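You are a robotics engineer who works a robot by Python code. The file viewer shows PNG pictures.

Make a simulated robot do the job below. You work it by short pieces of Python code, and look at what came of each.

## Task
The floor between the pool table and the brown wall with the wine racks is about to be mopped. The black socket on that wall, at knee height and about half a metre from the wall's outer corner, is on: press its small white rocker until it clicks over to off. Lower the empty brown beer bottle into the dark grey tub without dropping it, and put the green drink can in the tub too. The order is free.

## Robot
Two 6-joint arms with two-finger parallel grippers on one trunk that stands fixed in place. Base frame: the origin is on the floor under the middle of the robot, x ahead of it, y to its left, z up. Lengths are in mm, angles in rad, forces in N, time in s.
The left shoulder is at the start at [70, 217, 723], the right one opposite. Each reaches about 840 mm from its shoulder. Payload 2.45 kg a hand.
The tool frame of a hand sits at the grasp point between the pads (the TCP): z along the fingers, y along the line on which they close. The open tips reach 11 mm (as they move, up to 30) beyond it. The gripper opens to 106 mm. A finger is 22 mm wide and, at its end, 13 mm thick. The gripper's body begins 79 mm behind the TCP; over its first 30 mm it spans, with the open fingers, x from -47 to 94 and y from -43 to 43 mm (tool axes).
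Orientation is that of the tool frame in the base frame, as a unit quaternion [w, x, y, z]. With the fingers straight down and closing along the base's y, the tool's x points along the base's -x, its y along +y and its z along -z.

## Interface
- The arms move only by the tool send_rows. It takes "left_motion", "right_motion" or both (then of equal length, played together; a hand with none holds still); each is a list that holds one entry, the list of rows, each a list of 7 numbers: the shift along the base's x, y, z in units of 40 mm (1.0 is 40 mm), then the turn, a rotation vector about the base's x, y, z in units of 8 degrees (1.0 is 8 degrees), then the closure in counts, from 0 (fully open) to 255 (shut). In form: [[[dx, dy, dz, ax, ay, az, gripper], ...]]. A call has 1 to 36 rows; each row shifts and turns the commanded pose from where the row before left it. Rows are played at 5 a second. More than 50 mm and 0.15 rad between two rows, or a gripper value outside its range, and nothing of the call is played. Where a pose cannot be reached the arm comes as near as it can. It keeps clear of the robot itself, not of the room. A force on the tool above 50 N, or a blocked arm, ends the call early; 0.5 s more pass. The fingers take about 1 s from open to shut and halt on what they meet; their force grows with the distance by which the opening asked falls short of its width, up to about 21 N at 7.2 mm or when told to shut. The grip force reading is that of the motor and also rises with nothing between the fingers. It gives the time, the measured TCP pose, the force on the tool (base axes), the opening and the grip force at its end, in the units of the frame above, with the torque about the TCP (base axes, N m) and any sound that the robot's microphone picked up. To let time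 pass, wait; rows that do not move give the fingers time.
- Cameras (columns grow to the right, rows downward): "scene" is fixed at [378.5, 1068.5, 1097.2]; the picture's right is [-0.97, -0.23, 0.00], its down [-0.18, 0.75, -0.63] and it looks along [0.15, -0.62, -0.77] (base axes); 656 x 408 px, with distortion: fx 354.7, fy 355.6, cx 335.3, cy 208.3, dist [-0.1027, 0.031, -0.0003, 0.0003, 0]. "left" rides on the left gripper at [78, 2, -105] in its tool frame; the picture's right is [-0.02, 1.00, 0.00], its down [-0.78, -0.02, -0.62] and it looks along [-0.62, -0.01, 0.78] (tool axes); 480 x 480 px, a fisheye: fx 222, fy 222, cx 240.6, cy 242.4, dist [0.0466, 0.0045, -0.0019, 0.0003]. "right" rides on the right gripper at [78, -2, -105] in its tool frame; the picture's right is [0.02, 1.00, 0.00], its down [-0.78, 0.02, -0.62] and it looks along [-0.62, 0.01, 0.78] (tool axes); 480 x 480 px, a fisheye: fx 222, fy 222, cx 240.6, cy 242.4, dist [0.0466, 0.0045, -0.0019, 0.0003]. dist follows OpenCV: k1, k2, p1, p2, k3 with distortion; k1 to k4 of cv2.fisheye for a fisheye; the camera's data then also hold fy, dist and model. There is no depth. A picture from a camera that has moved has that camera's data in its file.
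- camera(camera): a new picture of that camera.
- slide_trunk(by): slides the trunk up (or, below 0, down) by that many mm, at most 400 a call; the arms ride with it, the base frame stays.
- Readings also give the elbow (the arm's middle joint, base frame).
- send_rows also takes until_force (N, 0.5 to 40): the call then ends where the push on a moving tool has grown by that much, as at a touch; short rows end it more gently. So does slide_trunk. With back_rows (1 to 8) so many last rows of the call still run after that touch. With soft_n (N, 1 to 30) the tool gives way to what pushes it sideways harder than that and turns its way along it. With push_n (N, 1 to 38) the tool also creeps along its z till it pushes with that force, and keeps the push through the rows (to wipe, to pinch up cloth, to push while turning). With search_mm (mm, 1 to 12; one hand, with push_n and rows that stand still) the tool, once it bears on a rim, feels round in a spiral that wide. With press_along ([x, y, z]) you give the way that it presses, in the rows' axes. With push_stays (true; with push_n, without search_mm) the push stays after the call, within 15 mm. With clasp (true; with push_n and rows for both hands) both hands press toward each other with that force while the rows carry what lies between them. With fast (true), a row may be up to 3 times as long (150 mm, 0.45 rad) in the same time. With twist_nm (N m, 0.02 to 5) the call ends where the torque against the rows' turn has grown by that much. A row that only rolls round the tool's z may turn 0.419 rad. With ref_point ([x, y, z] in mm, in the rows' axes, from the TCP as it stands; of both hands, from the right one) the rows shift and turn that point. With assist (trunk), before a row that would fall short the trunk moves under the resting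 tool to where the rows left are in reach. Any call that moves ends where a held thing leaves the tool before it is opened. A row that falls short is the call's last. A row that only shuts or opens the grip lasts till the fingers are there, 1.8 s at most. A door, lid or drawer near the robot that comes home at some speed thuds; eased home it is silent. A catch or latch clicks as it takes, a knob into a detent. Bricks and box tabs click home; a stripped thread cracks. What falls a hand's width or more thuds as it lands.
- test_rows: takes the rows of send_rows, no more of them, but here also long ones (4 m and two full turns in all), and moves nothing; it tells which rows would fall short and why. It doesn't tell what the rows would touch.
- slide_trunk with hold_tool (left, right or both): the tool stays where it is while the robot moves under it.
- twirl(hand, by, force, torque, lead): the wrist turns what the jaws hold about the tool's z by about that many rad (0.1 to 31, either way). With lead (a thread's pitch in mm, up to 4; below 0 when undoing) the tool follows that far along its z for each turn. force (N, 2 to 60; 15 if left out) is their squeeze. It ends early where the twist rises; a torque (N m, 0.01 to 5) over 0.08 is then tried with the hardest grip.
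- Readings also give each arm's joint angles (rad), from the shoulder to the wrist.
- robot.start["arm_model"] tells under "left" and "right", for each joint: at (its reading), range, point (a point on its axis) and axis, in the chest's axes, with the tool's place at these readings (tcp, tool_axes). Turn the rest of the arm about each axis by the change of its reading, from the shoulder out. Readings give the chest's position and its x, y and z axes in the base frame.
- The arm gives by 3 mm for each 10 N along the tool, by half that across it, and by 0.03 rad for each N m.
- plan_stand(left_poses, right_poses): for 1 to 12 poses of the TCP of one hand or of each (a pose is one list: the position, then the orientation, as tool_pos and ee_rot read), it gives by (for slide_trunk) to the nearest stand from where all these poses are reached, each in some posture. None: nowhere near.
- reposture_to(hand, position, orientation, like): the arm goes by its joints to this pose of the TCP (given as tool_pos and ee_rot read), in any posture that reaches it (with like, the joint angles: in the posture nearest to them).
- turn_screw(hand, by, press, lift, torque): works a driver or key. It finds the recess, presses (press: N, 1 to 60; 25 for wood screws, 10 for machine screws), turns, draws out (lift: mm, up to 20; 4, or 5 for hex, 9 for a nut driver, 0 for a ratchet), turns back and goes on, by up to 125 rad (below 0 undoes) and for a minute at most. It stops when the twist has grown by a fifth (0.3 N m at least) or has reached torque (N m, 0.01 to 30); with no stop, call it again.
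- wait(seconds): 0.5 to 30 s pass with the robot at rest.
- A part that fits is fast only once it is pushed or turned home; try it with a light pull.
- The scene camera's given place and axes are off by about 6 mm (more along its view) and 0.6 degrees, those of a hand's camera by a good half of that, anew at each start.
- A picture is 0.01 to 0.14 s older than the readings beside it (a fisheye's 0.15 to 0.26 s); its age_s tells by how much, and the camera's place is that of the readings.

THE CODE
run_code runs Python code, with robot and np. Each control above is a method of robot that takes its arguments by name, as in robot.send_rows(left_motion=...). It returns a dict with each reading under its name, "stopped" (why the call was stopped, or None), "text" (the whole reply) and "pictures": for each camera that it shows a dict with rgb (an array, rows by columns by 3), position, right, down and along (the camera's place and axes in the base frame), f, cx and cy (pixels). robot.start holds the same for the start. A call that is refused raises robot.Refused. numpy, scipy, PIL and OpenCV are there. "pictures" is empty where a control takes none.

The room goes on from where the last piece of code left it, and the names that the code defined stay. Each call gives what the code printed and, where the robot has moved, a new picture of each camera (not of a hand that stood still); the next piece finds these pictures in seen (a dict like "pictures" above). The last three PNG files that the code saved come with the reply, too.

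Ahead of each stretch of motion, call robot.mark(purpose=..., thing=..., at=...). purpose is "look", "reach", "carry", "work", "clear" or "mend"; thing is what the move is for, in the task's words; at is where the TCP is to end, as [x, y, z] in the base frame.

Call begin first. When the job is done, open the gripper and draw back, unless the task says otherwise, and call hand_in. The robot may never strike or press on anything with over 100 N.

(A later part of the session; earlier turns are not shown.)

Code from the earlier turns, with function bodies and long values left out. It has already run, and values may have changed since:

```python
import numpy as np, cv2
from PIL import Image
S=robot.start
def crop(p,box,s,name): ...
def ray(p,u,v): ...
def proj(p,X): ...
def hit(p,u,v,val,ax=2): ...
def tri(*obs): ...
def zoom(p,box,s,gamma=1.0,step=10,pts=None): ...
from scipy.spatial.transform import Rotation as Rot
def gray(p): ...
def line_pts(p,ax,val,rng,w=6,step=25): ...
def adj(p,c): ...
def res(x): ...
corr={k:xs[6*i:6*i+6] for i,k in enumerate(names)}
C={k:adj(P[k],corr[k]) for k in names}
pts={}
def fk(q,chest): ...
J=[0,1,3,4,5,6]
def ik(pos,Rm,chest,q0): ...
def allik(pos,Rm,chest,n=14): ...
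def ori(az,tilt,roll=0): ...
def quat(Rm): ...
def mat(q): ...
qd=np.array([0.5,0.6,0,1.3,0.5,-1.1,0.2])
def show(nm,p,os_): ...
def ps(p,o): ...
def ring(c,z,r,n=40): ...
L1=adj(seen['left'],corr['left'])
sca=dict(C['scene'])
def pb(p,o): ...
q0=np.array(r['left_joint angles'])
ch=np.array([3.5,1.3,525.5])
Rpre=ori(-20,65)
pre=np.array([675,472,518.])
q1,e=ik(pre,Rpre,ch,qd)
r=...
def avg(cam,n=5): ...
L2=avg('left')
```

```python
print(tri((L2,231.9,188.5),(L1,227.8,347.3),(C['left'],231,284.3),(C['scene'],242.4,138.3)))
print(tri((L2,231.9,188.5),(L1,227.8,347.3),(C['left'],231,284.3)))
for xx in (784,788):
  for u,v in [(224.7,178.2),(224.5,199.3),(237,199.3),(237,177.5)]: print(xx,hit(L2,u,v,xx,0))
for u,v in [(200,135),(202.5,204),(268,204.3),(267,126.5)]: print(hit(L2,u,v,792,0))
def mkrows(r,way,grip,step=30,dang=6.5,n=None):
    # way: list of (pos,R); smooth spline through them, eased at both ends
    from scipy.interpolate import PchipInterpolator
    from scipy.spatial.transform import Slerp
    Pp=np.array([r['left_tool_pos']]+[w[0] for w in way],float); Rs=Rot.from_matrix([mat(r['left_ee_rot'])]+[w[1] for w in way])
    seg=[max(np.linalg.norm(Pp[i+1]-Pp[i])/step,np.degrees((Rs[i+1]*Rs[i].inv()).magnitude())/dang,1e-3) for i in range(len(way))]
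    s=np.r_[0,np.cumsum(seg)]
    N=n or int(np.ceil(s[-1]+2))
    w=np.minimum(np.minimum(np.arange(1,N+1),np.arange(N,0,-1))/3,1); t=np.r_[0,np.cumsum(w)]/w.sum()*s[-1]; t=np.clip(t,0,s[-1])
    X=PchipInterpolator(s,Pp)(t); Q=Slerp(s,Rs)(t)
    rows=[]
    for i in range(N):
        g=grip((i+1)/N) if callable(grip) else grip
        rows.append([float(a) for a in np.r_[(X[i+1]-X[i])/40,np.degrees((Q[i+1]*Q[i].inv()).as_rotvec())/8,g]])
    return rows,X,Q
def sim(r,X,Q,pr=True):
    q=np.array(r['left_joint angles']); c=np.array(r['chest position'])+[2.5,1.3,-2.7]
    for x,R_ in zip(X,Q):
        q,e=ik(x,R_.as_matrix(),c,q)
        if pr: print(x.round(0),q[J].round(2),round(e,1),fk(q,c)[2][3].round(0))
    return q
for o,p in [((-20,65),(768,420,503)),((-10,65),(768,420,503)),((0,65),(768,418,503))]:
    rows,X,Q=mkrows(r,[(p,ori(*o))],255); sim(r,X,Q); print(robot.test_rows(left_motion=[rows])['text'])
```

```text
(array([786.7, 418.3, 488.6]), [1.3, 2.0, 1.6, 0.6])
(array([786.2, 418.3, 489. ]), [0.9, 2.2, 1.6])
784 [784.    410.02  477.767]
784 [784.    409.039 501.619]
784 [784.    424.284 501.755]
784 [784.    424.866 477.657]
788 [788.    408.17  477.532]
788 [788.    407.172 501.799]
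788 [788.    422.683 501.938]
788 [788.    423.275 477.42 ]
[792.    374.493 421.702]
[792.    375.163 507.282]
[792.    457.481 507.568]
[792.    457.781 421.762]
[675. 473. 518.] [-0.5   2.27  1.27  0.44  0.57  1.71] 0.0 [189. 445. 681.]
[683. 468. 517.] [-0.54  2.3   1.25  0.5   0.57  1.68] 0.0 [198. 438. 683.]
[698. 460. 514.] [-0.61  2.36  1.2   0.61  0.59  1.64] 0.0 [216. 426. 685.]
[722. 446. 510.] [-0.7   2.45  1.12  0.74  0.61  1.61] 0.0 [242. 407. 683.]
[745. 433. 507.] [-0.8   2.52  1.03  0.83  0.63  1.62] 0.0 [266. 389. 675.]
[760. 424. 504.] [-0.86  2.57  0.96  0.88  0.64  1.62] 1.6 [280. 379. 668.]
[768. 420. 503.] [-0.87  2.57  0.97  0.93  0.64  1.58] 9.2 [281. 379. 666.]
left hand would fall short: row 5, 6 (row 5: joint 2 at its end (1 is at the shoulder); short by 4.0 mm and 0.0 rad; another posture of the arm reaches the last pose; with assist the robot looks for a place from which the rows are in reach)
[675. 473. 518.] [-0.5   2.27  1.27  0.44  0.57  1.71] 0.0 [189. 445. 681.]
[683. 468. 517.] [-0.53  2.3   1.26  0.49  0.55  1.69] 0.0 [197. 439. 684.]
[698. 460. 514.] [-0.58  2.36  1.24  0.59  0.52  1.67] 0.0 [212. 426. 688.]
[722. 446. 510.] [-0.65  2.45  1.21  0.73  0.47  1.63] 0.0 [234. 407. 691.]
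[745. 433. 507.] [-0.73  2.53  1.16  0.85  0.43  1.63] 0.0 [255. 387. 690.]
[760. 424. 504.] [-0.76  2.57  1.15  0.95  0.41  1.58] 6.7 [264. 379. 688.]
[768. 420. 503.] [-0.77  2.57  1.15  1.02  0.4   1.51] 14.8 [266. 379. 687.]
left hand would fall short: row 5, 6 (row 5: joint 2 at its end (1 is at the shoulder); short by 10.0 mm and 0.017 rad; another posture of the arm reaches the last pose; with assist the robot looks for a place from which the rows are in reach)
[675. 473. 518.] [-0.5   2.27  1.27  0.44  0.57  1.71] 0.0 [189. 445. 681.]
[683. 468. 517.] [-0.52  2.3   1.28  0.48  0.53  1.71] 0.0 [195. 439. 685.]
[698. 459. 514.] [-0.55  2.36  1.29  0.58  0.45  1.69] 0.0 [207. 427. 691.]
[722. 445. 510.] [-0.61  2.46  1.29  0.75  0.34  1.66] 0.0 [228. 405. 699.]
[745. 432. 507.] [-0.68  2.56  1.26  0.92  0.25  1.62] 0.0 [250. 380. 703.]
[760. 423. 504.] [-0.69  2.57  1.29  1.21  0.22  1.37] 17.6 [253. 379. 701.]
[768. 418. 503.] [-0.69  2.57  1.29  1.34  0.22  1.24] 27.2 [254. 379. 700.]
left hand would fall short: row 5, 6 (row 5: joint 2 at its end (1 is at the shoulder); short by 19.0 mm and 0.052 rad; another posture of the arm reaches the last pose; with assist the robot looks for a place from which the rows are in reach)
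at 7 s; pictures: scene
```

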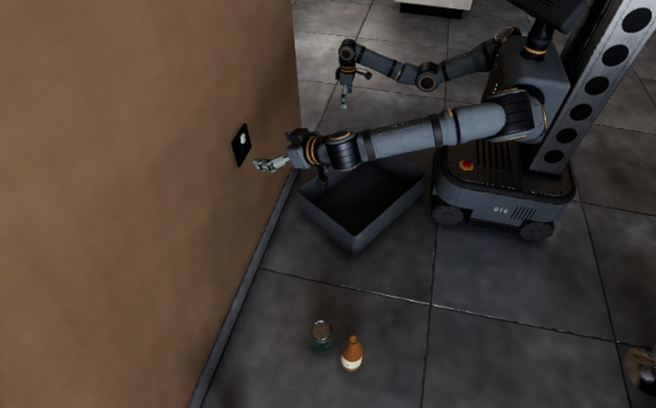

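```python
for az in (-15,-20,-25,-30):
  for tl in (65,72,78):
    p=(766,420,497)
    rows,X,Q=mkrows(r,[(p,ori(az,tl))],255); q=sim(r,X,Q,False); print(az,tl,q[J].round(2),robot.test_rows(left_motion=[rows])['text'][:130])
# finger landmarks in tool frame
Rt=mat(r['left_ee_rot']); pt=np.array(r['left_tool_pos'])
def tool2base(r,X): return np.array(r['left_tool_pos'])+np.array(X,float)@mat(r['left_ee_rot']).T
F=[(sx*11,sy*y,11) for sx in(-1,1) for sy in (-1,1) for y in (53,66)]
zoom(C['left'],(100,195,400,300),4,0.7,pts=tool2base(S,F)).save('a.png')
```

```text
-15 65 [-0.82  2.57  1.08  0.97  0.51  1.54] left hand would fall short: row 5, 6 (row 5: joint 2 at its end (1 is at the shoulder); short by 4.0 mm and 0.0 rad; another postu
-15 72 [-0.84  2.56  1.11  1.27  0.51  1.26] every row is in reach
-15 78 [-0.85  2.54  1.15  1.53  0.56  1.  ] every row is in reach
-20 65 [-0.87  2.57  0.98  0.93  0.64  1.57] left hand would fall short: row 6 (row 6: joint 2 at its end (1 is at the shoulder); short by 11.0 mm and 0.0 rad; another posture
-20 72 [-0.89  2.56  1.01  1.17  0.63  1.34] every row is in reach
-20 78 [-0.91  2.54  1.05  1.4   0.67  1.12] every row is in reach
-25 65 [-0.94  2.57  0.86  0.92  0.77  1.58] left hand would fall short: row 6 (row 6: joint 2 at its end (1 is at the shoulder); short by 11.0 mm and 0.0 rad; another posture
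-25 72 [-0.96  2.56  0.89  1.12  0.77  1.4 ] every row is in reach
-25 78 [-0.98  2.54  0.93  1.31  0.8   1.22] every row is in reach
-30 65 [-1.02  2.57  0.74  0.93  0.9   1.58] left hand would fall short: row 5, 6 (row 5: joint 2 at its end (1 is at the shoulder); short by 4.0 mm and 0.0 rad; another postu
-30 72 [-1.06  2.56  0.72  1.1   0.92  1.46] every row is in reach
-30 78 [-1.07  2.54  0.77  1.26  0.93  1.32] every row is in reach
at 7 s; pictures: scene, a.png
```

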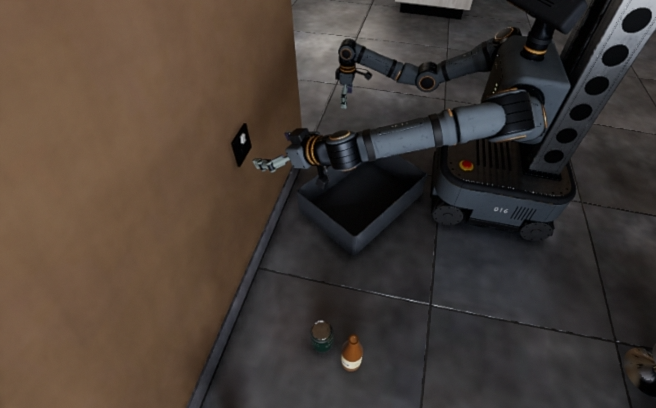

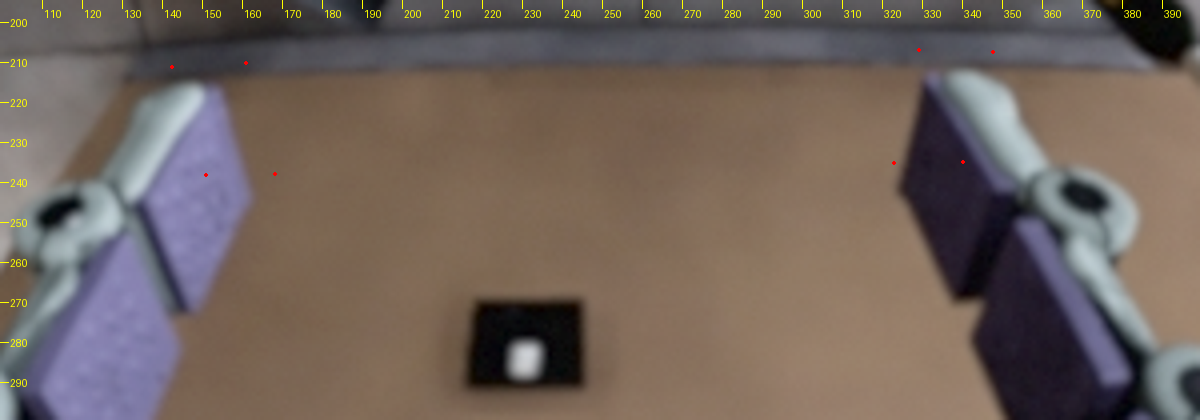

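```python
Rp=ori(-15,75); p=(735,419,493.5)
rows,X,Q=mkrows(r,[(p,Rp)],255,step=18); print(len(rows)); sim(r,X,Q)
rows2,_,_=mkrows(r,[(p,Rp),((770,419,493.5),Rp)],255); print(robot.test_rows(left_motion=[rows2])['text'])
robot.mark(purpose='reach',thing='small white rocker of the black socket',at=list(p))
r=robot.send_rows(left_motion=[rows]); print(r['text'])
L3=avg('left'); S3=avg('scene',3)
zoom(L3,(170,120,320,290),6,0.5).save('a.png')
zoom(S3,(220,110,300,180),12,0.7).save('b.png')
```

```text
7
[675. 473. 518.] [-0.5   2.27  1.27  0.44  0.57  1.71] 0.0 [189. 445. 681.]
[679. 469. 516.] [-0.51  2.28  1.27  0.49  0.55  1.67] 0.0 [192. 443. 682.]
[687. 462. 513.] [-0.54  2.3   1.29  0.6   0.52  1.59] 0.0 [199. 439. 683.]
[699. 451. 508.] [-0.58  2.34  1.3   0.79  0.49  1.45] 0.0 [209. 431. 684.]
[711. 441. 503.] [-0.62  2.38  1.31  1.    0.47  1.29] 0.0 [221. 423. 684.]
[723. 430. 498.] [-0.67  2.42  1.31  1.22  0.46  1.12] 0.0 [233. 414. 684.]
[731. 423. 495.] [-0.7   2.45  1.31  1.36  0.47  1.02] 0.0 [242. 407. 683.]
[735. 419. 494.] [-0.72  2.47  1.31  1.43  0.48  0.97] 0.0 [246. 403. 683.]
every row is in reach
clock: 8.4
left_tool_pos: [735.1, 418.2, 492.9]
left_ee_rot: [0.603, 0.103, 0.787, -0.081]
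left_ft_force: [0.1, -0.9, 0.6]
left_wrist_torque: [0.01, 0.03, -0.01]
left_width: 0.0
left_gripper_force: 15.5
left_joint angles: [-0.712, 2.466, 0.0, 1.309, 1.431, 0.478, 0.974]
left_elbow: [243.6, 401.6, 686.7]
right_tool_pos: [639.3, -217.1, 218.5]
right_ee_rot: [0.0, 0.0, 1.0, -0.001]
right_ft_force: [0.2, -0.3, 0.3]
right_wrist_torque: [-0.03, 0.0, -0.01]
right_width: 106.1
right_gripper_force: 0.0
right_joint angles: [0.904, 0.0, 0.0, 0.979, -0.002, -1.881, 0.0]
right_elbow: [321.1, -214.4, 368.2]
left joints allow a turn about the tool's z of: [4.014, -1.92]
trunk travel left (down, up): [-1.0, 939.0]
chest position: [1.4, -0.1, 528.4]
chest axes: [[1.0, 0.0, -0.0039], [0.0, 1.0, -0.001], [0.0039, 0.001, 1.0]]
at 8 s; pictures: scene, left, a.png, b.png
```

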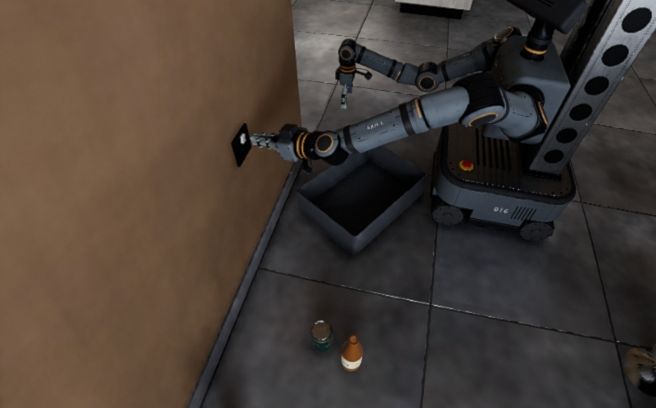

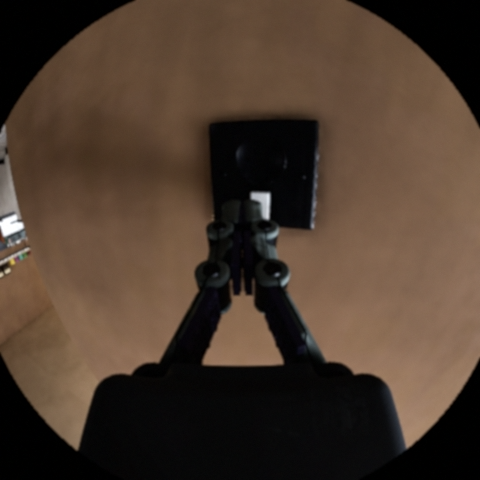

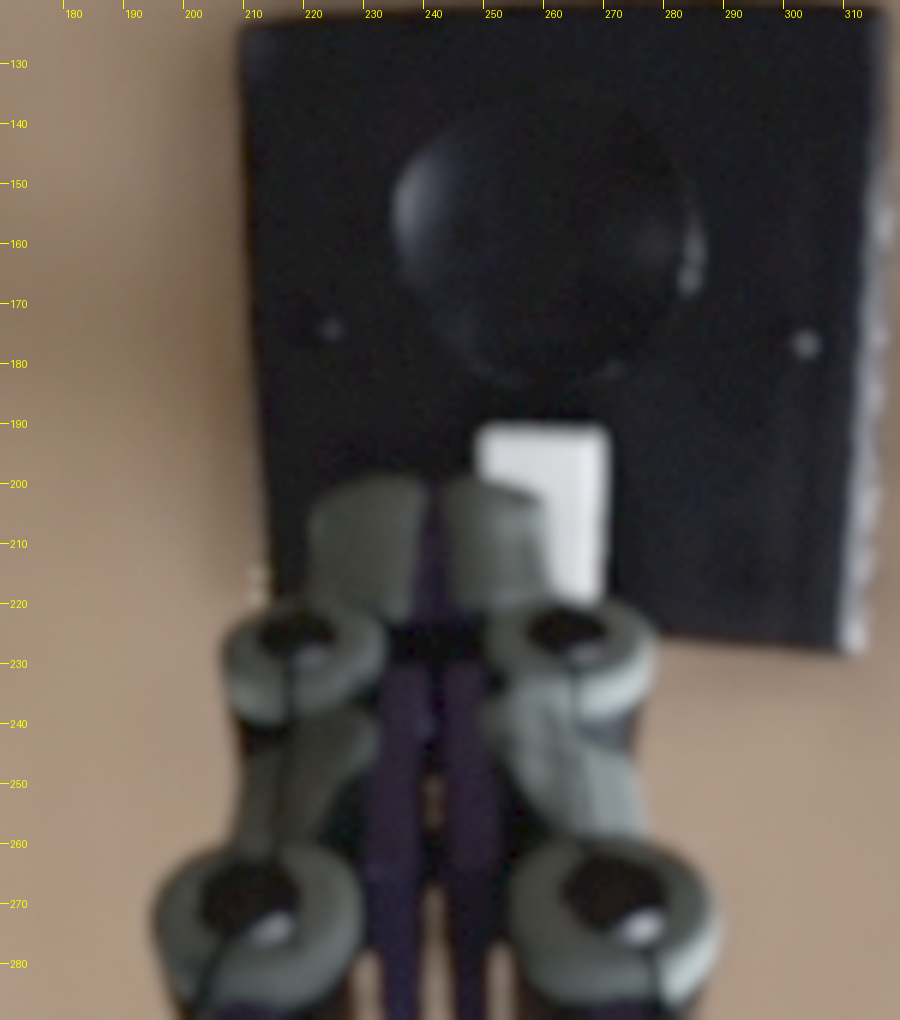

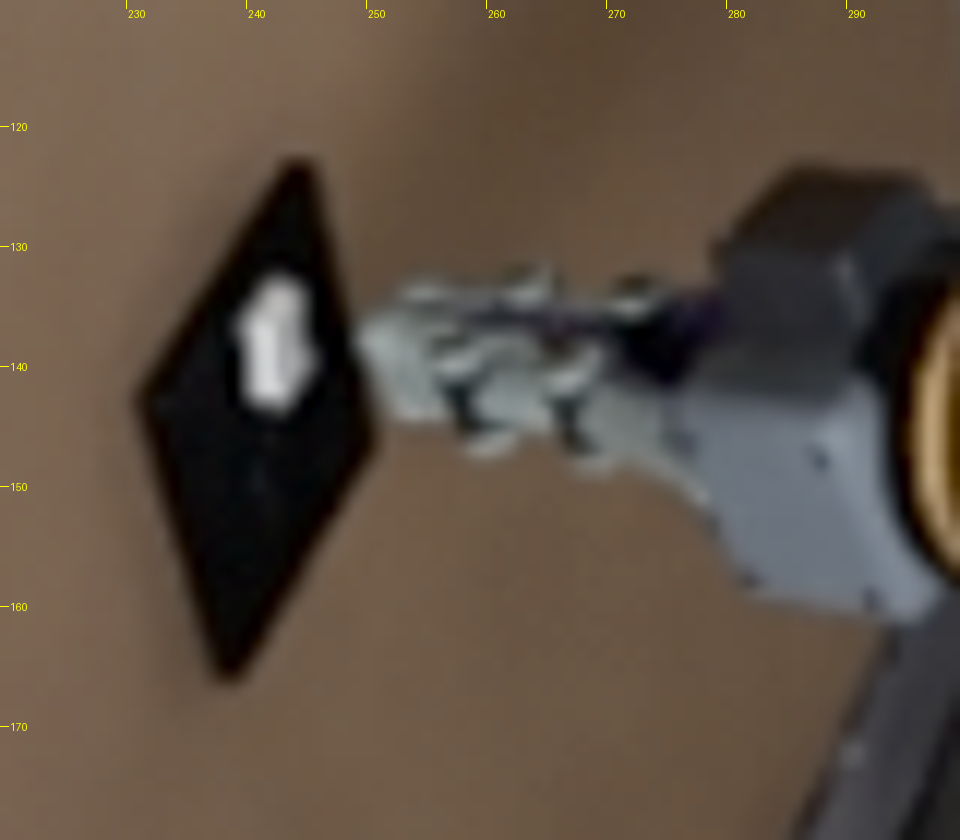

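```python
def intool(r,p,u,v,val,ax):
    o,d=ray(p,u,v); Rt=mat(r['left_ee_rot']); o=Rt.T@(o-np.array(r['left_tool_pos'])); d=Rt.T@d
    return o+d*(val-o[ax])/d[ax]
for u,v in [(241,199),(248,199.5),(259,203),(222,203)]:
    t=intool(r,L3,u,v,11,0); print('tip',t,'low',tool2base(r,t),'high',tool2base(r,t*[-1,1,1]))
print('rocker bottom -y',tri((L3,249.5,190.8),(L2,224.7,178.2)), hit(L3,249.5,190.8,785,0),hit(L3,268,191,785,0))
print('screw',tri((L3,303.7,176.7),(L2,261,165.7)),hit(L3,303.7,176.7,791,0),hit(L3,224.5,174,791,0))
print('plate',tri((L3,309.5,229),(L2,268,204.3)),tri((L3,209,123.5),(L2,200,135)))
print('scene tip',hit(S3,249.3,137.5,419,1))
```

```text
tip [11.     0.713 23.147] low [754.096 413.772 476.263] high [759.633 412.354 497.507]
tip [11.     5.253 22.263] low [754.452 418.378 476.477] high [759.989 416.961 497.722]
tip [11.    12.066 17.273] low [751.569 426.214 477.751] high [757.106 424.796 498.996]
tip [ 11.    -11.343  18.23 ] low [746.381 403.367 477.579] high [751.918 401.95  498.824]
rocker bottom -y (array([783.4, 411.4, 477. ]), [1.3, 1.3]) [785.    412.066 476.325] [785.    426.672 475.891]
screw (array([786.2, 452.5, 464.8]), [1.3, 1.3]) [791.    453.277 464.268] [791.    389.69  463.885]
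plate (array([787.7, 459.6, 506.2]), [1.5, 1.5]) (array([784.2, 380. , 423.3]), [1.0, 1.0])
scene tip [765.712 419.    494.99 ]
at 8 s; pictures: none, as the robot has not moved
```

```python
rows=[[5/40,0.6/40,-0.15/40,0,0,0,255]]*3+[[2.5/40,0,0,0,0,0,255]]+[[1.3/40,0,0,0,0,0,255]]*12
print(robot.test_rows(left_motion=[rows])['text'])
robot.mark(purpose='work',thing='small white rocker of the black socket',at=[763,420,492.5])
r=robot.send_rows(left_motion=[rows],until_force=7); print(r['text'])
L4=avg('left',3); S4=avg('scene',3)
zoom(L4,(170,120,320,290),6,0.5).save('a.png')
zoom(S4,(220,110,300,180),12,0.7).save('b.png')
```

```text
every row is in reach
clock: 11.0
left_tool_pos: [755.1, 419.9, 493.9]
left_ee_rot: [0.603, 0.104, 0.787, -0.081]
left_ft_force: [-3.2, -0.9, 1.2]
left_wrist_torque: [-0.02, -0.01, 0.0]
left_width: 0.0
left_gripper_force: 15.7
left_joint angles: [-0.798, 2.52, 0.0, 1.196, 1.426, 0.517, 1.056]
left_elbow: [264.9, 390.2, 678.3]
right_tool_pos: [639.8, -217.4, 218.7]
right_ee_rot: [0.0, 0.0, 1.0, -0.001]
right_ft_force: [-0.4, 0.5, -0.6]
right_wrist_torque: [0.02, 0.0, 0.05]
right_width: 106.1
right_gripper_force: 0.0
right_joint angles: [0.908, 0.0, 0.0, 0.974, -0.002, -1.878, 0.0]
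right_elbow: [323.4, -216.2, 369.4]
left joints allow a turn about the tool's z of: [4.014, -1.92]
trunk travel left (down, up): [-1.0, 939.0]
chest position: [1.3, -0.1, 528.4]
chest axes: [[1.0, -0.0002, -0.0034], [0.0001, 1.0, -0.0008], [0.0034, 0.0008, 1.0]]
heard: click
stopped in row 10 (left hand): the force on the tool changed by as much as was asked; the commanded pose now lies on the row's line, as far along as the tool got
at 11 s; pictures: scene, left, a.png, b.png
```

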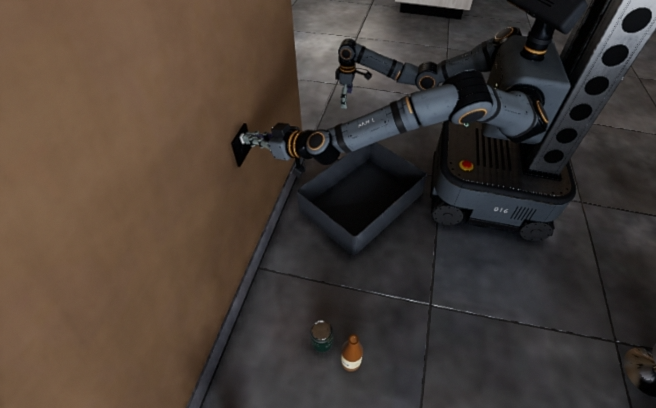

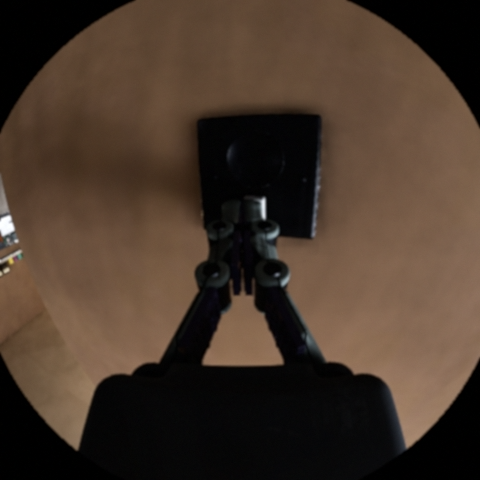

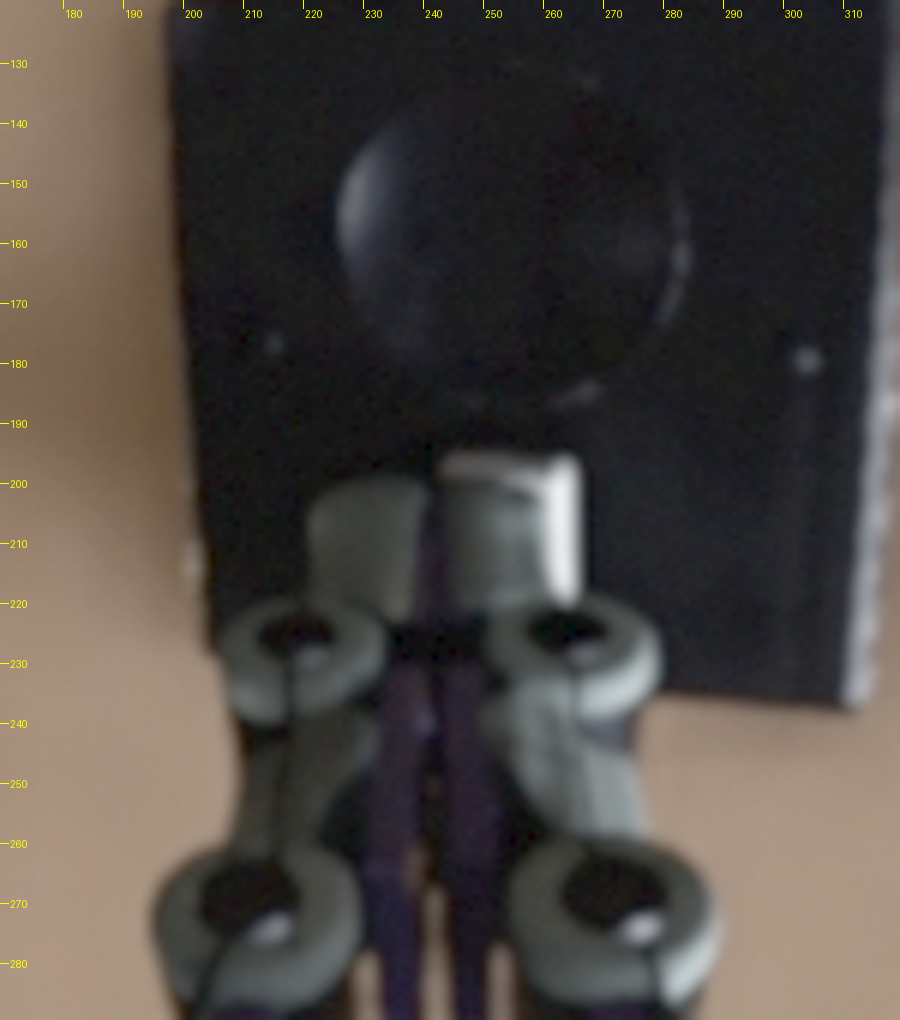

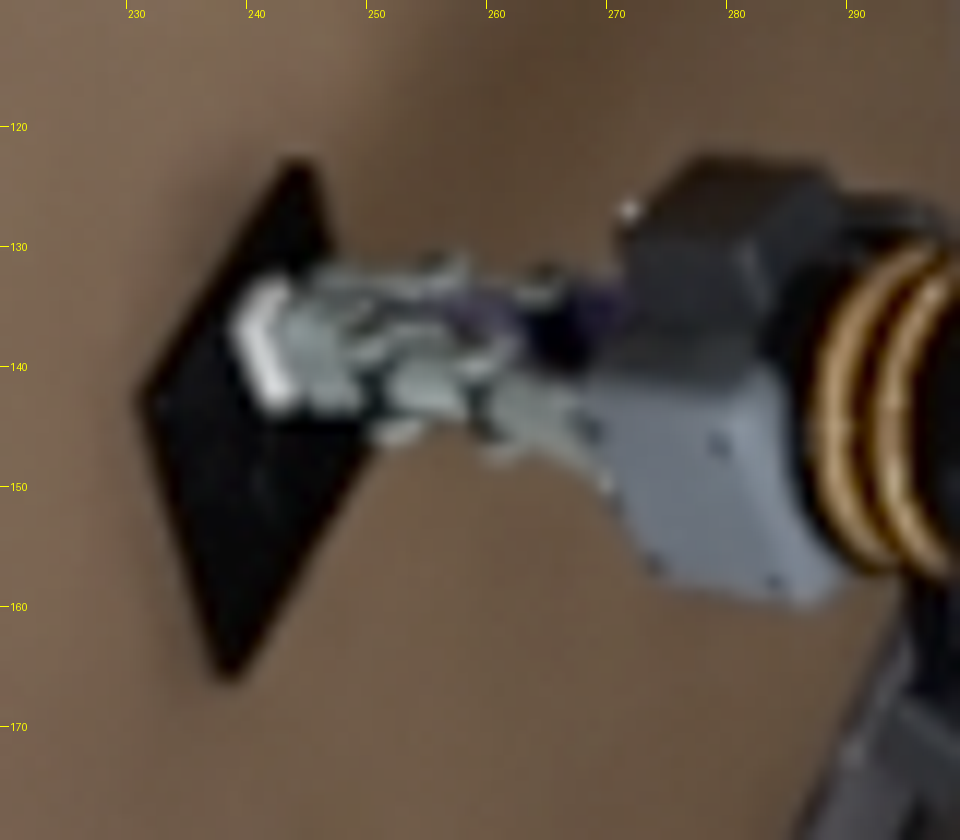

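```python
for p,o in [((420,700,270),(70,25)),((440,690,280),(70,25)),((440,690,280),(80,25)),((440,690,280),(90,25)),((450,700,280),(90,20)),((470,680,280),(90,25)),((470,680,280),(75,22)),((407,762,190),(90,25)),((407,762,190),(80,22)),((407,762,190),(70,22))]:
    print(p,o,pb(p,o))
    for q in allik(p,ori(*o),ch,24): print('   ',q[J].round(2),'elbow',fk(q,ch)[2][3].round(0))
```

```text
(420, 700, 270) (70, 25) 100.0
(440, 690, 280) (70, 25) 0.0
    [-0.12  1.54  1.38  1.17 -1.24  1.12] elbow [100. 515. 515.]
    [-0.18  1.6   1.38  1.23 -1.19  1.14] elbow [102. 515. 529.]
(440, 690, 280) (80, 25) 0.0
    [ 0.19  1.28  1.34  0.84 -1.52  1.16] elbow [117. 502. 447.]
    [-0.48  1.87  1.34  1.5  -1.04  1.37] elbow [137. 502. 590.]
(440, 690, 280) (90, 25) 0.0
    [ 0.34  1.15  1.28  0.65 -1.65  1.24] elbow [140. 489. 422.]
    [-0.62  1.99  1.28  1.65 -1.02  1.52] elbow [166. 489. 609.]
(450, 700, 280) (90, 20) 0.0
    [ 0.53  1.06  1.11  0.58 -1.69  1.09] elbow [171. 477. 416.]
    [-0.76  2.08  1.11  1.97 -0.98  1.31] elbow [193. 477. 612.]
(470, 680, 280) (90, 25) 0.0
    [ 0.53  0.99  1.19  0.44 -1.71  1.15] elbow [180. 465. 400.]
    [-0.79  2.16  1.19 -1.27  0.94 -1.65] elbow [208. 465. 622.]
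    [-0.79  2.16  1.19  1.87 -0.94  1.49] elbow [208. 465. 622.]
(470, 680, 280) (75, 22) 0.0
    [ 0.43  1.09  1.23  0.66 -1.61  0.95] elbow [156. 481. 414.]
    [-0.68  2.05  1.23 -1.3   0.9  -1.95] elbow [180. 481. 615.]
    [-0.68  2.05  1.23  1.84 -0.9   1.19] elbow [180. 481. 616.]
(407, 762, 190) (90, 25) 0.0
    [ 0.34  1.08  0.93  0.6  -1.34  1.06] elbow [146. 479. 403.]
    [-1.13  2.06  0.93 -1.01  0.69 -1.93] elbow [211. 479. 560.]
    [-1.13  2.06  0.93  2.13 -0.69  1.21] elbow [211. 479. 560.]
(407, 762, 190) (80, 22) 0.0
    [ 0.29  1.13  0.93  0.76 -1.29  0.87] elbow [136. 486. 412.]
    [-1.09  2.02  0.93 -0.92  0.67 -2.21] elbow [198. 486. 560.]
    [-1.09  2.02  0.93  2.22 -0.67  0.93] elbow [198. 486. 560.]
(407, 762, 190) (70, 22) 0.0
    [ 0.18  1.19  0.97  0.9  -1.21  0.72] elbow [121. 493. 422.]
    [-1.02  1.96  0.97 -0.97  0.63 -2.4 ] elbow [182. 493. 561.]
    [-1.02  1.96  0.97  2.18 -0.63  0.74] elbow [182. 493. 561.]
at 11 s; pictures: scene
```

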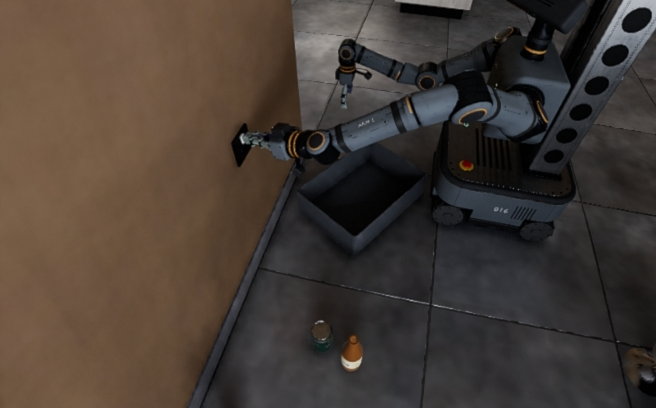

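```python
from scipy.interpolate import PchipInterpolator
def chest(r): return np.array(r['chest position'])+[2.5,1.3,-2.7]
def jpath(r,qs,N,grip):
    c=chest(r); qs=np.array([r['left_joint angles']]+list(qs))
    s=np.r_[0,np.cumsum(np.linalg.norm(np.diff(qs,axis=0),axis=1))]; f=PchipInterpolator(s,qs)
    tt=np.linspace(0,s[-1],300); F=[fk(q,c) for q in f(tt)]
    d=[max(np.linalg.norm(F[i+1][0]-F[i][0])/40,Rot.from_matrix(F[i+1][1]@F[i][1].T).magnitude()/.12,np.abs(f(tt[i+1])-f(tt[i])).max()/.14) for i in range(299)]
    cs=np.r_[0,np.cumsum(d)]; N=N or int(np.ceil(cs[-1]+2))
    w=np.minimum(np.minimum(np.arange(1,N+1),np.arange(N,0,-1))/3,1); t=np.interp(np.r_[0,np.cumsum(w)]/w.sum()*cs[-1],cs,tt)
    F=[fk(q,c) for q in f(t)]; X=np.array([a[0] for a in F]); Q=Rot.from_matrix([a[1] for a in F])
    rows=[[float(a) for a in np.r_[(X[i+1]-X[i])/40,np.degrees((Q[i+1]*Q[i].inv()).as_rotvec())/8,grip((i+1)/N)]] for i in range(N)]
    return rows,X,Q,f(t)
def longrow(X0,Q0,p,Rm,g=0):
    return [float(a) for a in np.r_[(np.array(p)-X0)/40,np.degrees((Rot.from_matrix(Rm)*Q0.inv()).as_rotvec())/8,g]]
qn=np.array(r['left_joint angles'])
qa,_=ik(np.array([700,440,497.]),ori(-15,73),ch,qn)
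qb,_=ik(np.array([430,715,275.]),ori(82,22),ch,qd); print(qa,qb)
rows,X,Q,qq=jpath(r,[qa,qb],None,lambda t: 255 if t<.2 else 80)
for x,q in zip(X,qq): print(x.round(0),q[J].round(2))
print(robot.test_rows(left_motion=[rows])['text'])
print(robot.test_rows(left_motion=[rows+[longrow(X[-1],Q[-1],(560,500,200),ori(60,25))]])['text'])
```

```text
[-0.57   2.323  0.     1.409  1.142  0.397  1.1  ] [ 0.28   1.235  0.     1.2    0.823 -1.531  1.06 ]
[755. 421. 497.] [-0.8   2.52  1.2   1.43  0.52  1.06]
[746. 422. 495.] [-0.77  2.49  1.23  1.38  0.51  1.06]
[728. 422. 489.] [-0.7   2.44  1.31  1.29  0.48  1.08]
[703. 432. 491.] [-0.59  2.35  1.4   1.16  0.41  1.1 ]
[695. 463. 512.] [-0.52  2.27  1.41  1.11  0.35  1.1 ]
[687. 497. 530.] [-0.45  2.2   1.41  1.07  0.28  1.1 ]
[676. 531. 543.] [-0.38  2.12  1.41  1.03  0.2   1.1 ]
[664. 567. 551.] [-0.31  2.05  1.41  1.    0.1   1.1 ]
[650. 603. 553.] [-0.24  1.97  1.4   0.97 -0.01  1.1 ]
[636. 636. 549.] [-0.18  1.9   1.4   0.94 -0.12  1.1 ]
[621. 665. 540.] [-0.12  1.83  1.39  0.92 -0.23  1.1 ]
[605. 691. 526.] [-0.07  1.77  1.38  0.9  -0.34  1.09]
[589. 713. 509.] [-0.03  1.71  1.37  0.88 -0.46  1.09]
[573. 731. 489.] [ 0.02  1.65  1.36  0.87 -0.57  1.09]
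[557. 744. 466.] [ 0.06  1.6   1.34  0.86 -0.68  1.09]
[541. 754. 442.] [ 0.09  1.54  1.33  0.85 -0.79  1.08]
[524. 759. 416.] [ 0.13  1.5   1.31  0.84 -0.9   1.08]
[508. 760. 390.] [ 0.16  1.45  1.3   0.83 -1.01  1.08]
[492. 757. 365.] [ 0.19  1.4   1.28  0.83 -1.12  1.07]
[476. 751. 340.] [ 0.21  1.36  1.26  0.83 -1.22  1.07]
[461. 742. 317.] [ 0.24  1.32  1.24  0.82 -1.33  1.07]
[445. 730. 295.] [ 0.26  1.27  1.22  0.82 -1.43  1.06]
[435. 720. 282.] [ 0.27  1.25  1.21  0.82 -1.5   1.06]
[430. 715. 275.] [ 0.28  1.24  1.2   0.82 -1.53  1.06]
every row is in reach
every row is in reach
at 11 s; pictures: scene
```

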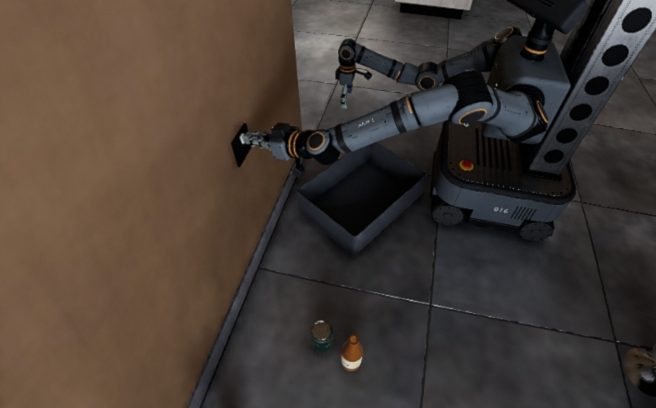

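```python
rows,X,Q=mkrows(r,[((725,422,494),ori(-15,75)),((685,465,512),ori(-13,73))],lambda t: 255 if t<.45 else 70,step=24)
sim(r,X,Q); print(robot.test_rows(left_motion=[rows])['text'])
robot.mark(purpose='clear',thing='small white rocker of the black socket',at=[685,465,512])
r=robot.send_rows(left_motion=[rows]); 
def pr(r): print('\n'.join(l for l in r['text'].split('\n') if not l.startswith(('right_','chest axes'))))
pr(r)
L5=avg('left'); S5=avg('scene',4)
u,v=proj(L5,[785,418,489])[0].round().astype(int)
def side(*ims):
    im=Image.new('RGB',(sum(i.width for i in ims),max(i.height for i in ims))); x=0
    for i in ims: im.paste(i,(x,0)); x+=i.width
    return im
vl=[(783,407,z) for z in range(474,505,3)]
side(zoom(L2,(214,170,250,208),16,1.3,step=4,pts=vl),zoom(L5,(u-18,v-19,u+18,v+19),16,1.3,step=4,pts=vl)).save('a.png')
side(zoom(sca,(228,120,256,152),20,1.0,step=4),zoom(S5,(228,120,256,152),20,1.0,step=4)).save('b.png')
```

```text
[755. 420. 494.] [-0.8   2.52  1.19  1.42  0.52  1.07] 0.0 [266. 390. 674.]
[747. 420. 494.] [-0.77  2.5   1.24  1.42  0.5   1.03] 0.0 [258. 395. 678.]
[731. 421. 494.] [-0.7   2.45  1.32  1.41  0.47  0.97] 0.0 [242. 407. 683.]
[713. 427. 496.] [-0.62  2.38  1.41  1.36  0.42  0.95] 0.0 [220. 422. 686.]
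[697. 442. 502.] [-0.54  2.3   1.44  1.18  0.36  1.05] 0.0 [199. 438. 683.]
[688. 457. 508.] [-0.49  2.25  1.43  1.    0.34  1.19] 0.0 [186. 448. 679.]
[685. 465. 512.] [-0.47  2.23  1.42  0.9   0.34  1.27] 0.0 [181. 452. 677.]
every row is in reach
clock: 12.8
left_tool_pos: [685.9, 464.7, 512.0]
left_ee_rot: [0.591, 0.091, 0.799, -0.066]
left_ft_force: [0.7, 0.0, -0.2]
left_wrist_torque: [0.01, -0.03, 0.0]
left_width: 76.8
left_gripper_force: 0.0
left_joint angles: [-0.469, 2.234, 0.0, 1.426, 0.906, 0.337, 1.258]
left_elbow: [179.1, 451.9, 679.9]
left joints allow a turn about the tool's z of: [4.189, -1.745]
trunk travel left (down, up): [-1.0, 939.0]
chest position: [1.3, 0.0, 528.4]
at 13 s; pictures: scene, left, a.png, b.png
```

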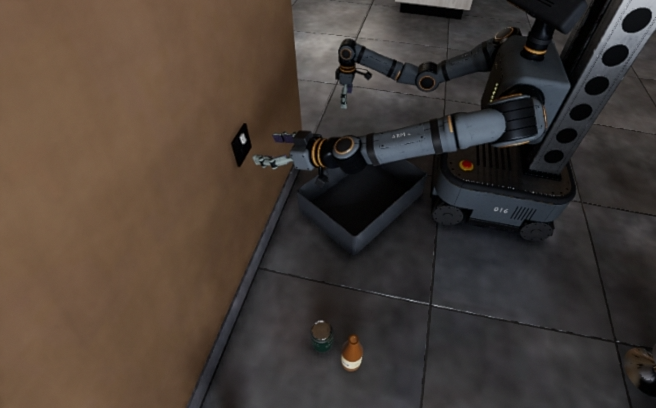

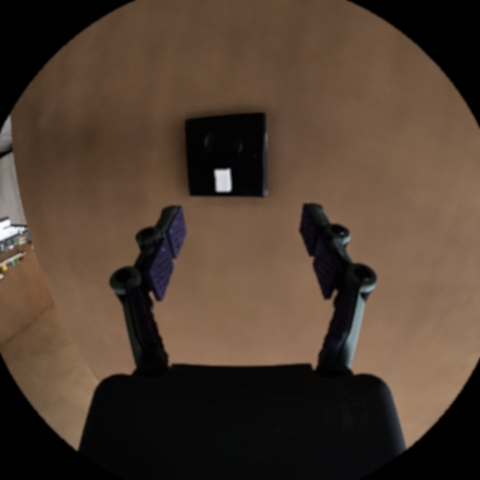

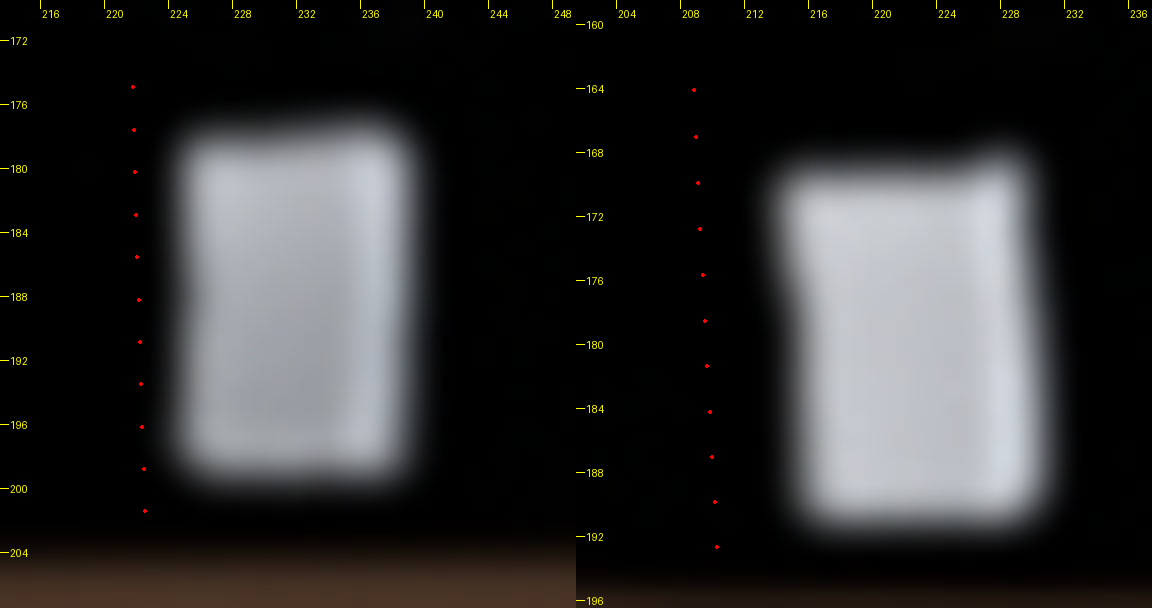

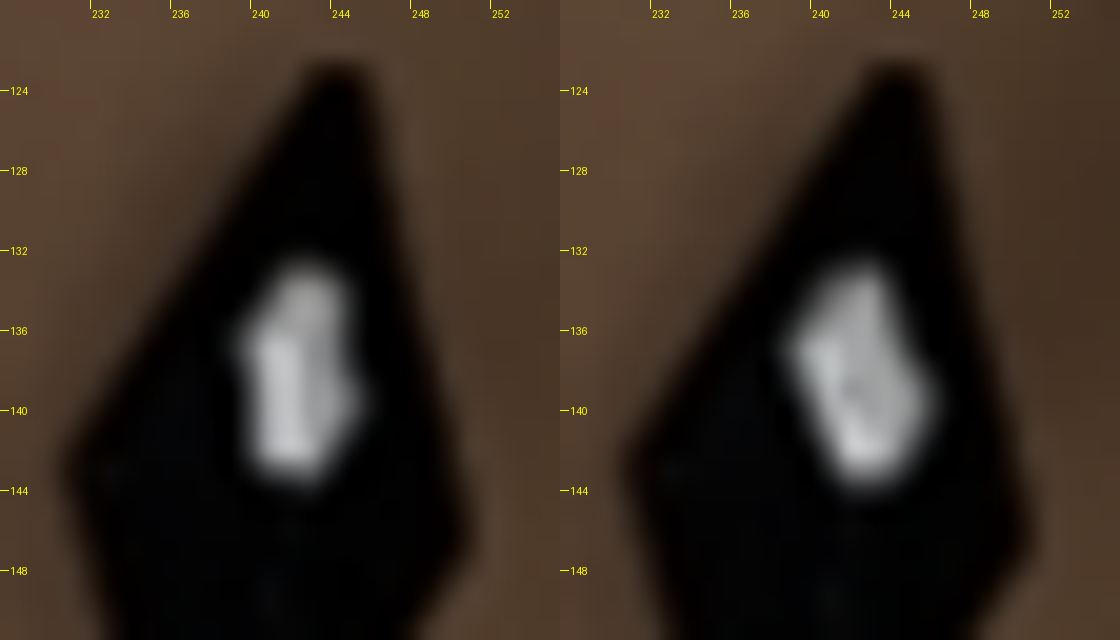

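```python
pbot=np.array([412,728,268.]); Rb=ori(84,22)
qb,e=ik(pbot,Rb,ch,qd); print(qb,e)
rows,X,Q,qq=jpath(r,[qb],None,lambda t:70)
print(X[0]-r['left_tool_pos'], len(rows))
print(robot.test_rows(left_motion=[rows])['text'])
print([q[J].round(2) for q in allik((560,500,200),ori(60,25),ch,30)])
print(robot.test_rows(left_motion=[rows+[longrow(X[-1],Q[-1],(560,500,200),ori(60,25))]])['text'])
for tl in (35,40,45,50):
    print(tl,robot.test_rows(left_motion=[rows+[longrow(X[-1],Q[-1],(503,731,85),ori(58,tl))]])['text'])
```

```text
[ 0.16   1.318  0.     1.193  0.935 -1.457  1.109] 3.751457176371866e-12
[-0.585  0.795  3.5  ] 20
every row is in reach
[array([ 0.44,  0.59,  1.45,  0.2 , -1.64,  0.9 ]), array([-1.01,  2.55,  1.45, -1.24,  0.52, -1.58]), array([-1.01,  2.55,  1.45,  1.9 , -0.52,  1.57])]
every row is in reach
35 left hand would fall short: row 21 (row 21: joint 1 at its end (1 is at the shoulder); short by 100.0 mm and 0.244 rad; another posture of the arm reaches the last pose; with assist the robot looks for a place from which the rows are in reach)
40 left hand would fall short: row 21 (row 21: joint 1 at its end (1 is at the shoulder); short by 96.0 mm and 0.262 rad; another posture of the arm reaches the last pose; with assist the robot looks for a place from which the rows are in reach)
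45 left hand would fall short: row 21 (row 21: joint 1 at its end (1 is at the shoulder); short by 93.0 mm and 0.279 rad; another posture of the arm reaches the last pose; with assist the robot looks for a place from which the rows are in reach)
50 left hand would fall short: row 21 (row 21: joint 1 at its end (1 is at the shoulder); short by 92.0 mm and 0.297 rad; another posture of the arm reaches the last pose; with assist the robot looks for a place from which the rows are in reach)
at 13 s; pictures: scene
```

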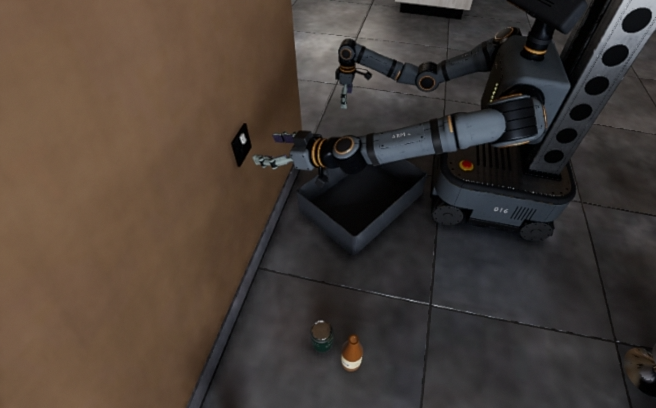

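```python
def mirror(q,c):
    w=fk(q,c)[2][5]-c-np.array([67.8,215.9,0.9]); el=np.arctan2(w[2],w[0]); return 2*el-q[0],np.pi-q[1]
for p in [(430,750,255),(445,750,260),(460,760,265),(470,740,255),(480,760,265)]:
  for o in [(85,15),(85,22),(100,15),(100,22),(100,30),(115,22),(115,30)]:
    q,e=ik(np.array(p,float),ori(*o),ch,qd)
    print(p,o,q[J].round(2),round(e,1),np.round(mirror(q,ch),2),pb(p,o))
```

```text
(430, 750, 255) (85, 15) [ 0.69  1.05  0.77  0.56 -1.56  0.78] 0.0 [-1.04  2.09] None
(430, 750, 255) (85, 22) [ 0.48  1.11  0.96  0.62 -1.5   0.93] 0.0 [-0.88  2.04] 0.0
(430, 750, 255) (100, 15) [ 0.83  0.99  0.65  0.39 -1.59  0.99] 0.0 [-1.16  2.15] None
(430, 750, 255) (100, 22) [ 0.66  1.01  0.84  0.4  -1.58  1.1 ] 0.0 [-1.04  2.13] None
(430, 750, 255) (100, 30) [ 0.54  1.01  0.98  0.34 -1.56  1.2 ] 0.0 [-0.97  2.13] 0.0
(430, 750, 255) (115, 22) [ 0.88  0.92  0.62  0.16 -1.6   1.26] 0.0 [-1.24  2.22] None
(430, 750, 255) (115, 30) [ 0.79  0.9   0.74  0.08 -1.61  1.33] 0.0 [-1.19  2.24] None
(445, 750, 260) (85, 15) [ 0.83  0.99  0.66  0.43 -1.55  0.74] 0.0 [-1.14  2.15] None
(445, 750, 260) (85, 22) [ 0.61  1.04  0.89  0.5  -1.52  0.88] 0.0 [-0.97  2.1 ] 0.0
(445, 750, 260) (100, 15) [ 0.99  0.93  0.51  0.24 -1.54  0.95] 0.0 [-1.29  2.21] None
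(445, 750, 260) (100, 22) [ 0.79  0.95  0.74  0.28 -1.57  1.06] 0.0 [-1.13  2.19] None
(445, 750, 260) (100, 30) [ 0.65  0.95  0.9   0.23 -1.56  1.16] 0.0 [-1.05  2.19] 0.0
(445, 750, 260) (115, 22) [ 1.06  0.87  0.45  0.02 -1.54  1.23] 0.0 [-1.37  2.27] None
(445, 750, 260) (115, 30) [ 0.92  0.85  0.61 -0.03 -1.57  1.3 ] 0.0 [-1.29  2.29] None
(460, 760, 265) (85, 15) [ 1.19  0.91  0.28  0.14 -1.4   0.63] 0.0 [-1.46  2.23] None
(460, 760, 265) (85, 22) [ 0.81  0.97  0.71  0.34 -1.48  0.78] 0.0 [-1.13  2.18] None
(460, 760, 265) (100, 15) [ 1.28  0.89  0.19  0.02 -1.39  0.9 ] 6.2 [-1.54  2.25] None
(460, 760, 265) (100, 22) [ 1.04  0.89  0.48  0.09 -1.47  0.98] 0.0 [-1.33  2.26] None
(460, 760, 265) (100, 30) [ 0.83  0.89  0.72  0.1  -1.5   1.09] 0.0 [-1.19  2.25] None
(460, 760, 265) (115, 22) [ 1.27  0.84  0.19 -0.14 -1.39  1.22] 8.1 [-1.56  2.3 ] None
(460, 760, 265) (115, 30) [ 1.26  0.79  0.19 -0.28 -1.37  1.29] 2.1 [-1.59  2.35] None
(470, 740, 255) (85, 15) [ 0.98  0.91  0.53  0.29 -1.5   0.72] 0.0 [-1.29  2.23] None
(470, 740, 255) (85, 22) [ 0.74  0.95  0.8   0.36 -1.51  0.85] 0.0 [-1.1   2.19] None
(470, 740, 255) (100, 15) [ 1.27  0.85  0.19  0.02 -1.4   0.93] 0.7 [-1.57  2.29] None
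(470, 740, 255) (100, 22) [ 0.93  0.87  0.61  0.15 -1.52  1.04] 0.0 [-1.27  2.27] None
(470, 740, 255) (100, 30) [ 0.78  0.87  0.79  0.1  -1.53  1.14] 0.0 [-1.17  2.28] None
(470, 740, 255) (115, 22) [ 1.26  0.8   0.19 -0.15 -1.41  1.26] 3.5 [-1.59  2.34] None
(470, 740, 255) (115, 30) [ 1.11  0.77  0.37 -0.19 -1.47  1.32] 0.0 [-1.49  2.37] None
(480, 760, 265) (85, 15) [ 1.28  0.88  0.19  0.07 -1.33  0.64] 8.3 [-1.54  2.26] None
(480, 760, 265) (85, 22) [ 1.01  0.89  0.51  0.17 -1.41  0.73] 0.0 [-1.31  2.25] None
(480, 760, 265) (100, 15) [ 1.28  0.86  0.19  0.01 -1.36  0.92] 15.0 [-1.55  2.28] None
(480, 760, 265) (100, 22) [ 1.28  0.83  0.19 -0.1  -1.32  0.97] 4.8 [-1.56  2.31] None
(480, 760, 265) (100, 30) [ 1.02  0.82  0.51 -0.06 -1.41  1.06] 0.0 [-1.36  2.32] None
(480, 760, 265) (115, 22) [ 1.28  0.82  0.19 -0.15 -1.37  1.24] 17.4 [-1.56  2.33] None
(480, 760, 265) (115, 30) [ 1.26  0.77  0.19 -0.29 -1.34  1.3 ] 11.9 [-1.59  2.37] None
at 13 s; pictures: scene
```

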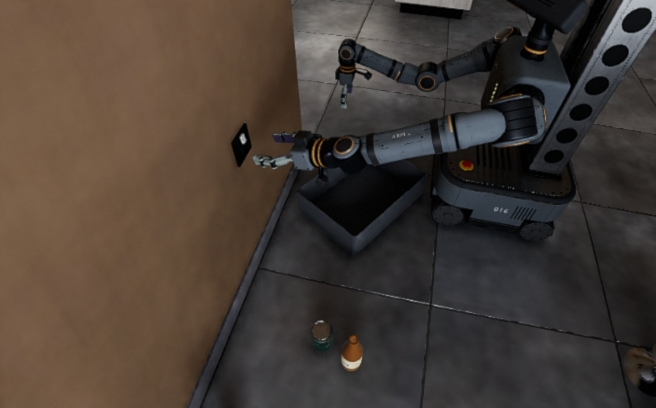

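```python
qn=np.array(r['left_joint angles'])
def dev(q):
    F=np.array([fk(qn+(q-qn)*t,ch)[0] for t in np.linspace(0,1,21)]); a,b=F[0],F[-1]; d=(b-a)/np.linalg.norm(b-a)
    e=np.linalg.norm((F-a)-np.outer((F-a)@d,d),axis=1); e2=np.linalg.norm(F-np.linspace(a,b,21),axis=1)
    return round(e.max()),round(e2.max()),F.max(0).round(0),F[:,2].min().round(0)
for p,o in [((412,728,268),(84,22)),((420,735,260),(90,25)),((455,700,245),(125,35)),((455,715,245),(115,28)),((470,725,255),(105,22)),((470,740,255),(85,15)),((445,740,250),(105,18)),((480,700,250),(100,20)),((500,690,250),(90,20)),((520,690,250),(70,20)),((540,660,250),(60,18))]:
    q,e=ik(np.array(p,float),ori(*o),ch,qd)
    print(p,o,q[J].round(2),round(e,1),np.round(mirror(q,ch),2),dev(q))
```

```text
(412, 728, 268) (84, 22) [ 0.16  1.32  1.19  0.94 -1.46  1.11] 0.0 [-0.5   1.82] (167, 172, array([685., 782., 528.]), np.float64(268.0))
(420, 735, 260) (90, 25) [ 0.32  1.18  1.13  0.69 -1.52  1.15] 0.0 [-0.71  1.96] (190, 198, array([685., 807., 538.]), np.float64(260.0))
(455, 700, 245) (125, 35) [ 0.86  0.74  0.71 -0.16 -1.71  1.55] 0.0 [-1.31  2.4 ] (312, 340, array([685., 897., 586.]), np.float64(245.0))
(455, 715, 245) (115, 28) [ 0.79  0.84  0.79  0.07 -1.66  1.38] 0.0 [-1.2   2.31] (292, 315, array([685., 883., 582.]), np.float64(245.0))
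(470, 725, 255) (105, 22) [ 0.89  0.86  0.68  0.15 -1.59  1.16] 0.0 [-1.22  2.28] (313, 338, array([685., 900., 605.]), np.float64(255.0))
(470, 740, 255) (85, 15) [ 0.98  0.91  0.53  0.29 -1.5   0.72] 0.0 [-1.29  2.23] (343, 369, array([685., 924., 632.]), np.float64(255.0))
(445, 740, 250) (105, 18) [ 0.86  0.93  0.65  0.27 -1.58  1.11] 0.0 [-1.21  2.21] (315, 338, array([685., 906., 610.]), np.float64(250.0))
(480, 700, 250) (100, 20) [ 0.79  0.86  0.82  0.26 -1.64  1.14] 0.0 [-1.13  2.28] (291, 311, array([685., 870., 583.]), np.float64(250.0))
(500, 690, 250) (90, 20) [ 0.78  0.84  0.85  0.27 -1.61  1.  ] 0.0 [-1.12  2.3 ] (288, 307, array([685., 861., 580.]), np.float64(250.0))
(520, 690, 250) (70, 20) [ 0.77  0.86  0.85  0.37 -1.52  0.67] 0.0 [-1.11  2.28] (285, 302, array([685., 855., 580.]), np.float64(250.0))
(540, 660, 250) (60, 18) [ 0.77  0.83  0.89  0.41 -1.54  0.53] 0.0 [-1.09  2.32] (288, 303, array([685., 841., 574.]), np.float64(250.0))
at 13 s; pictures: none, as the robot has not moved
```

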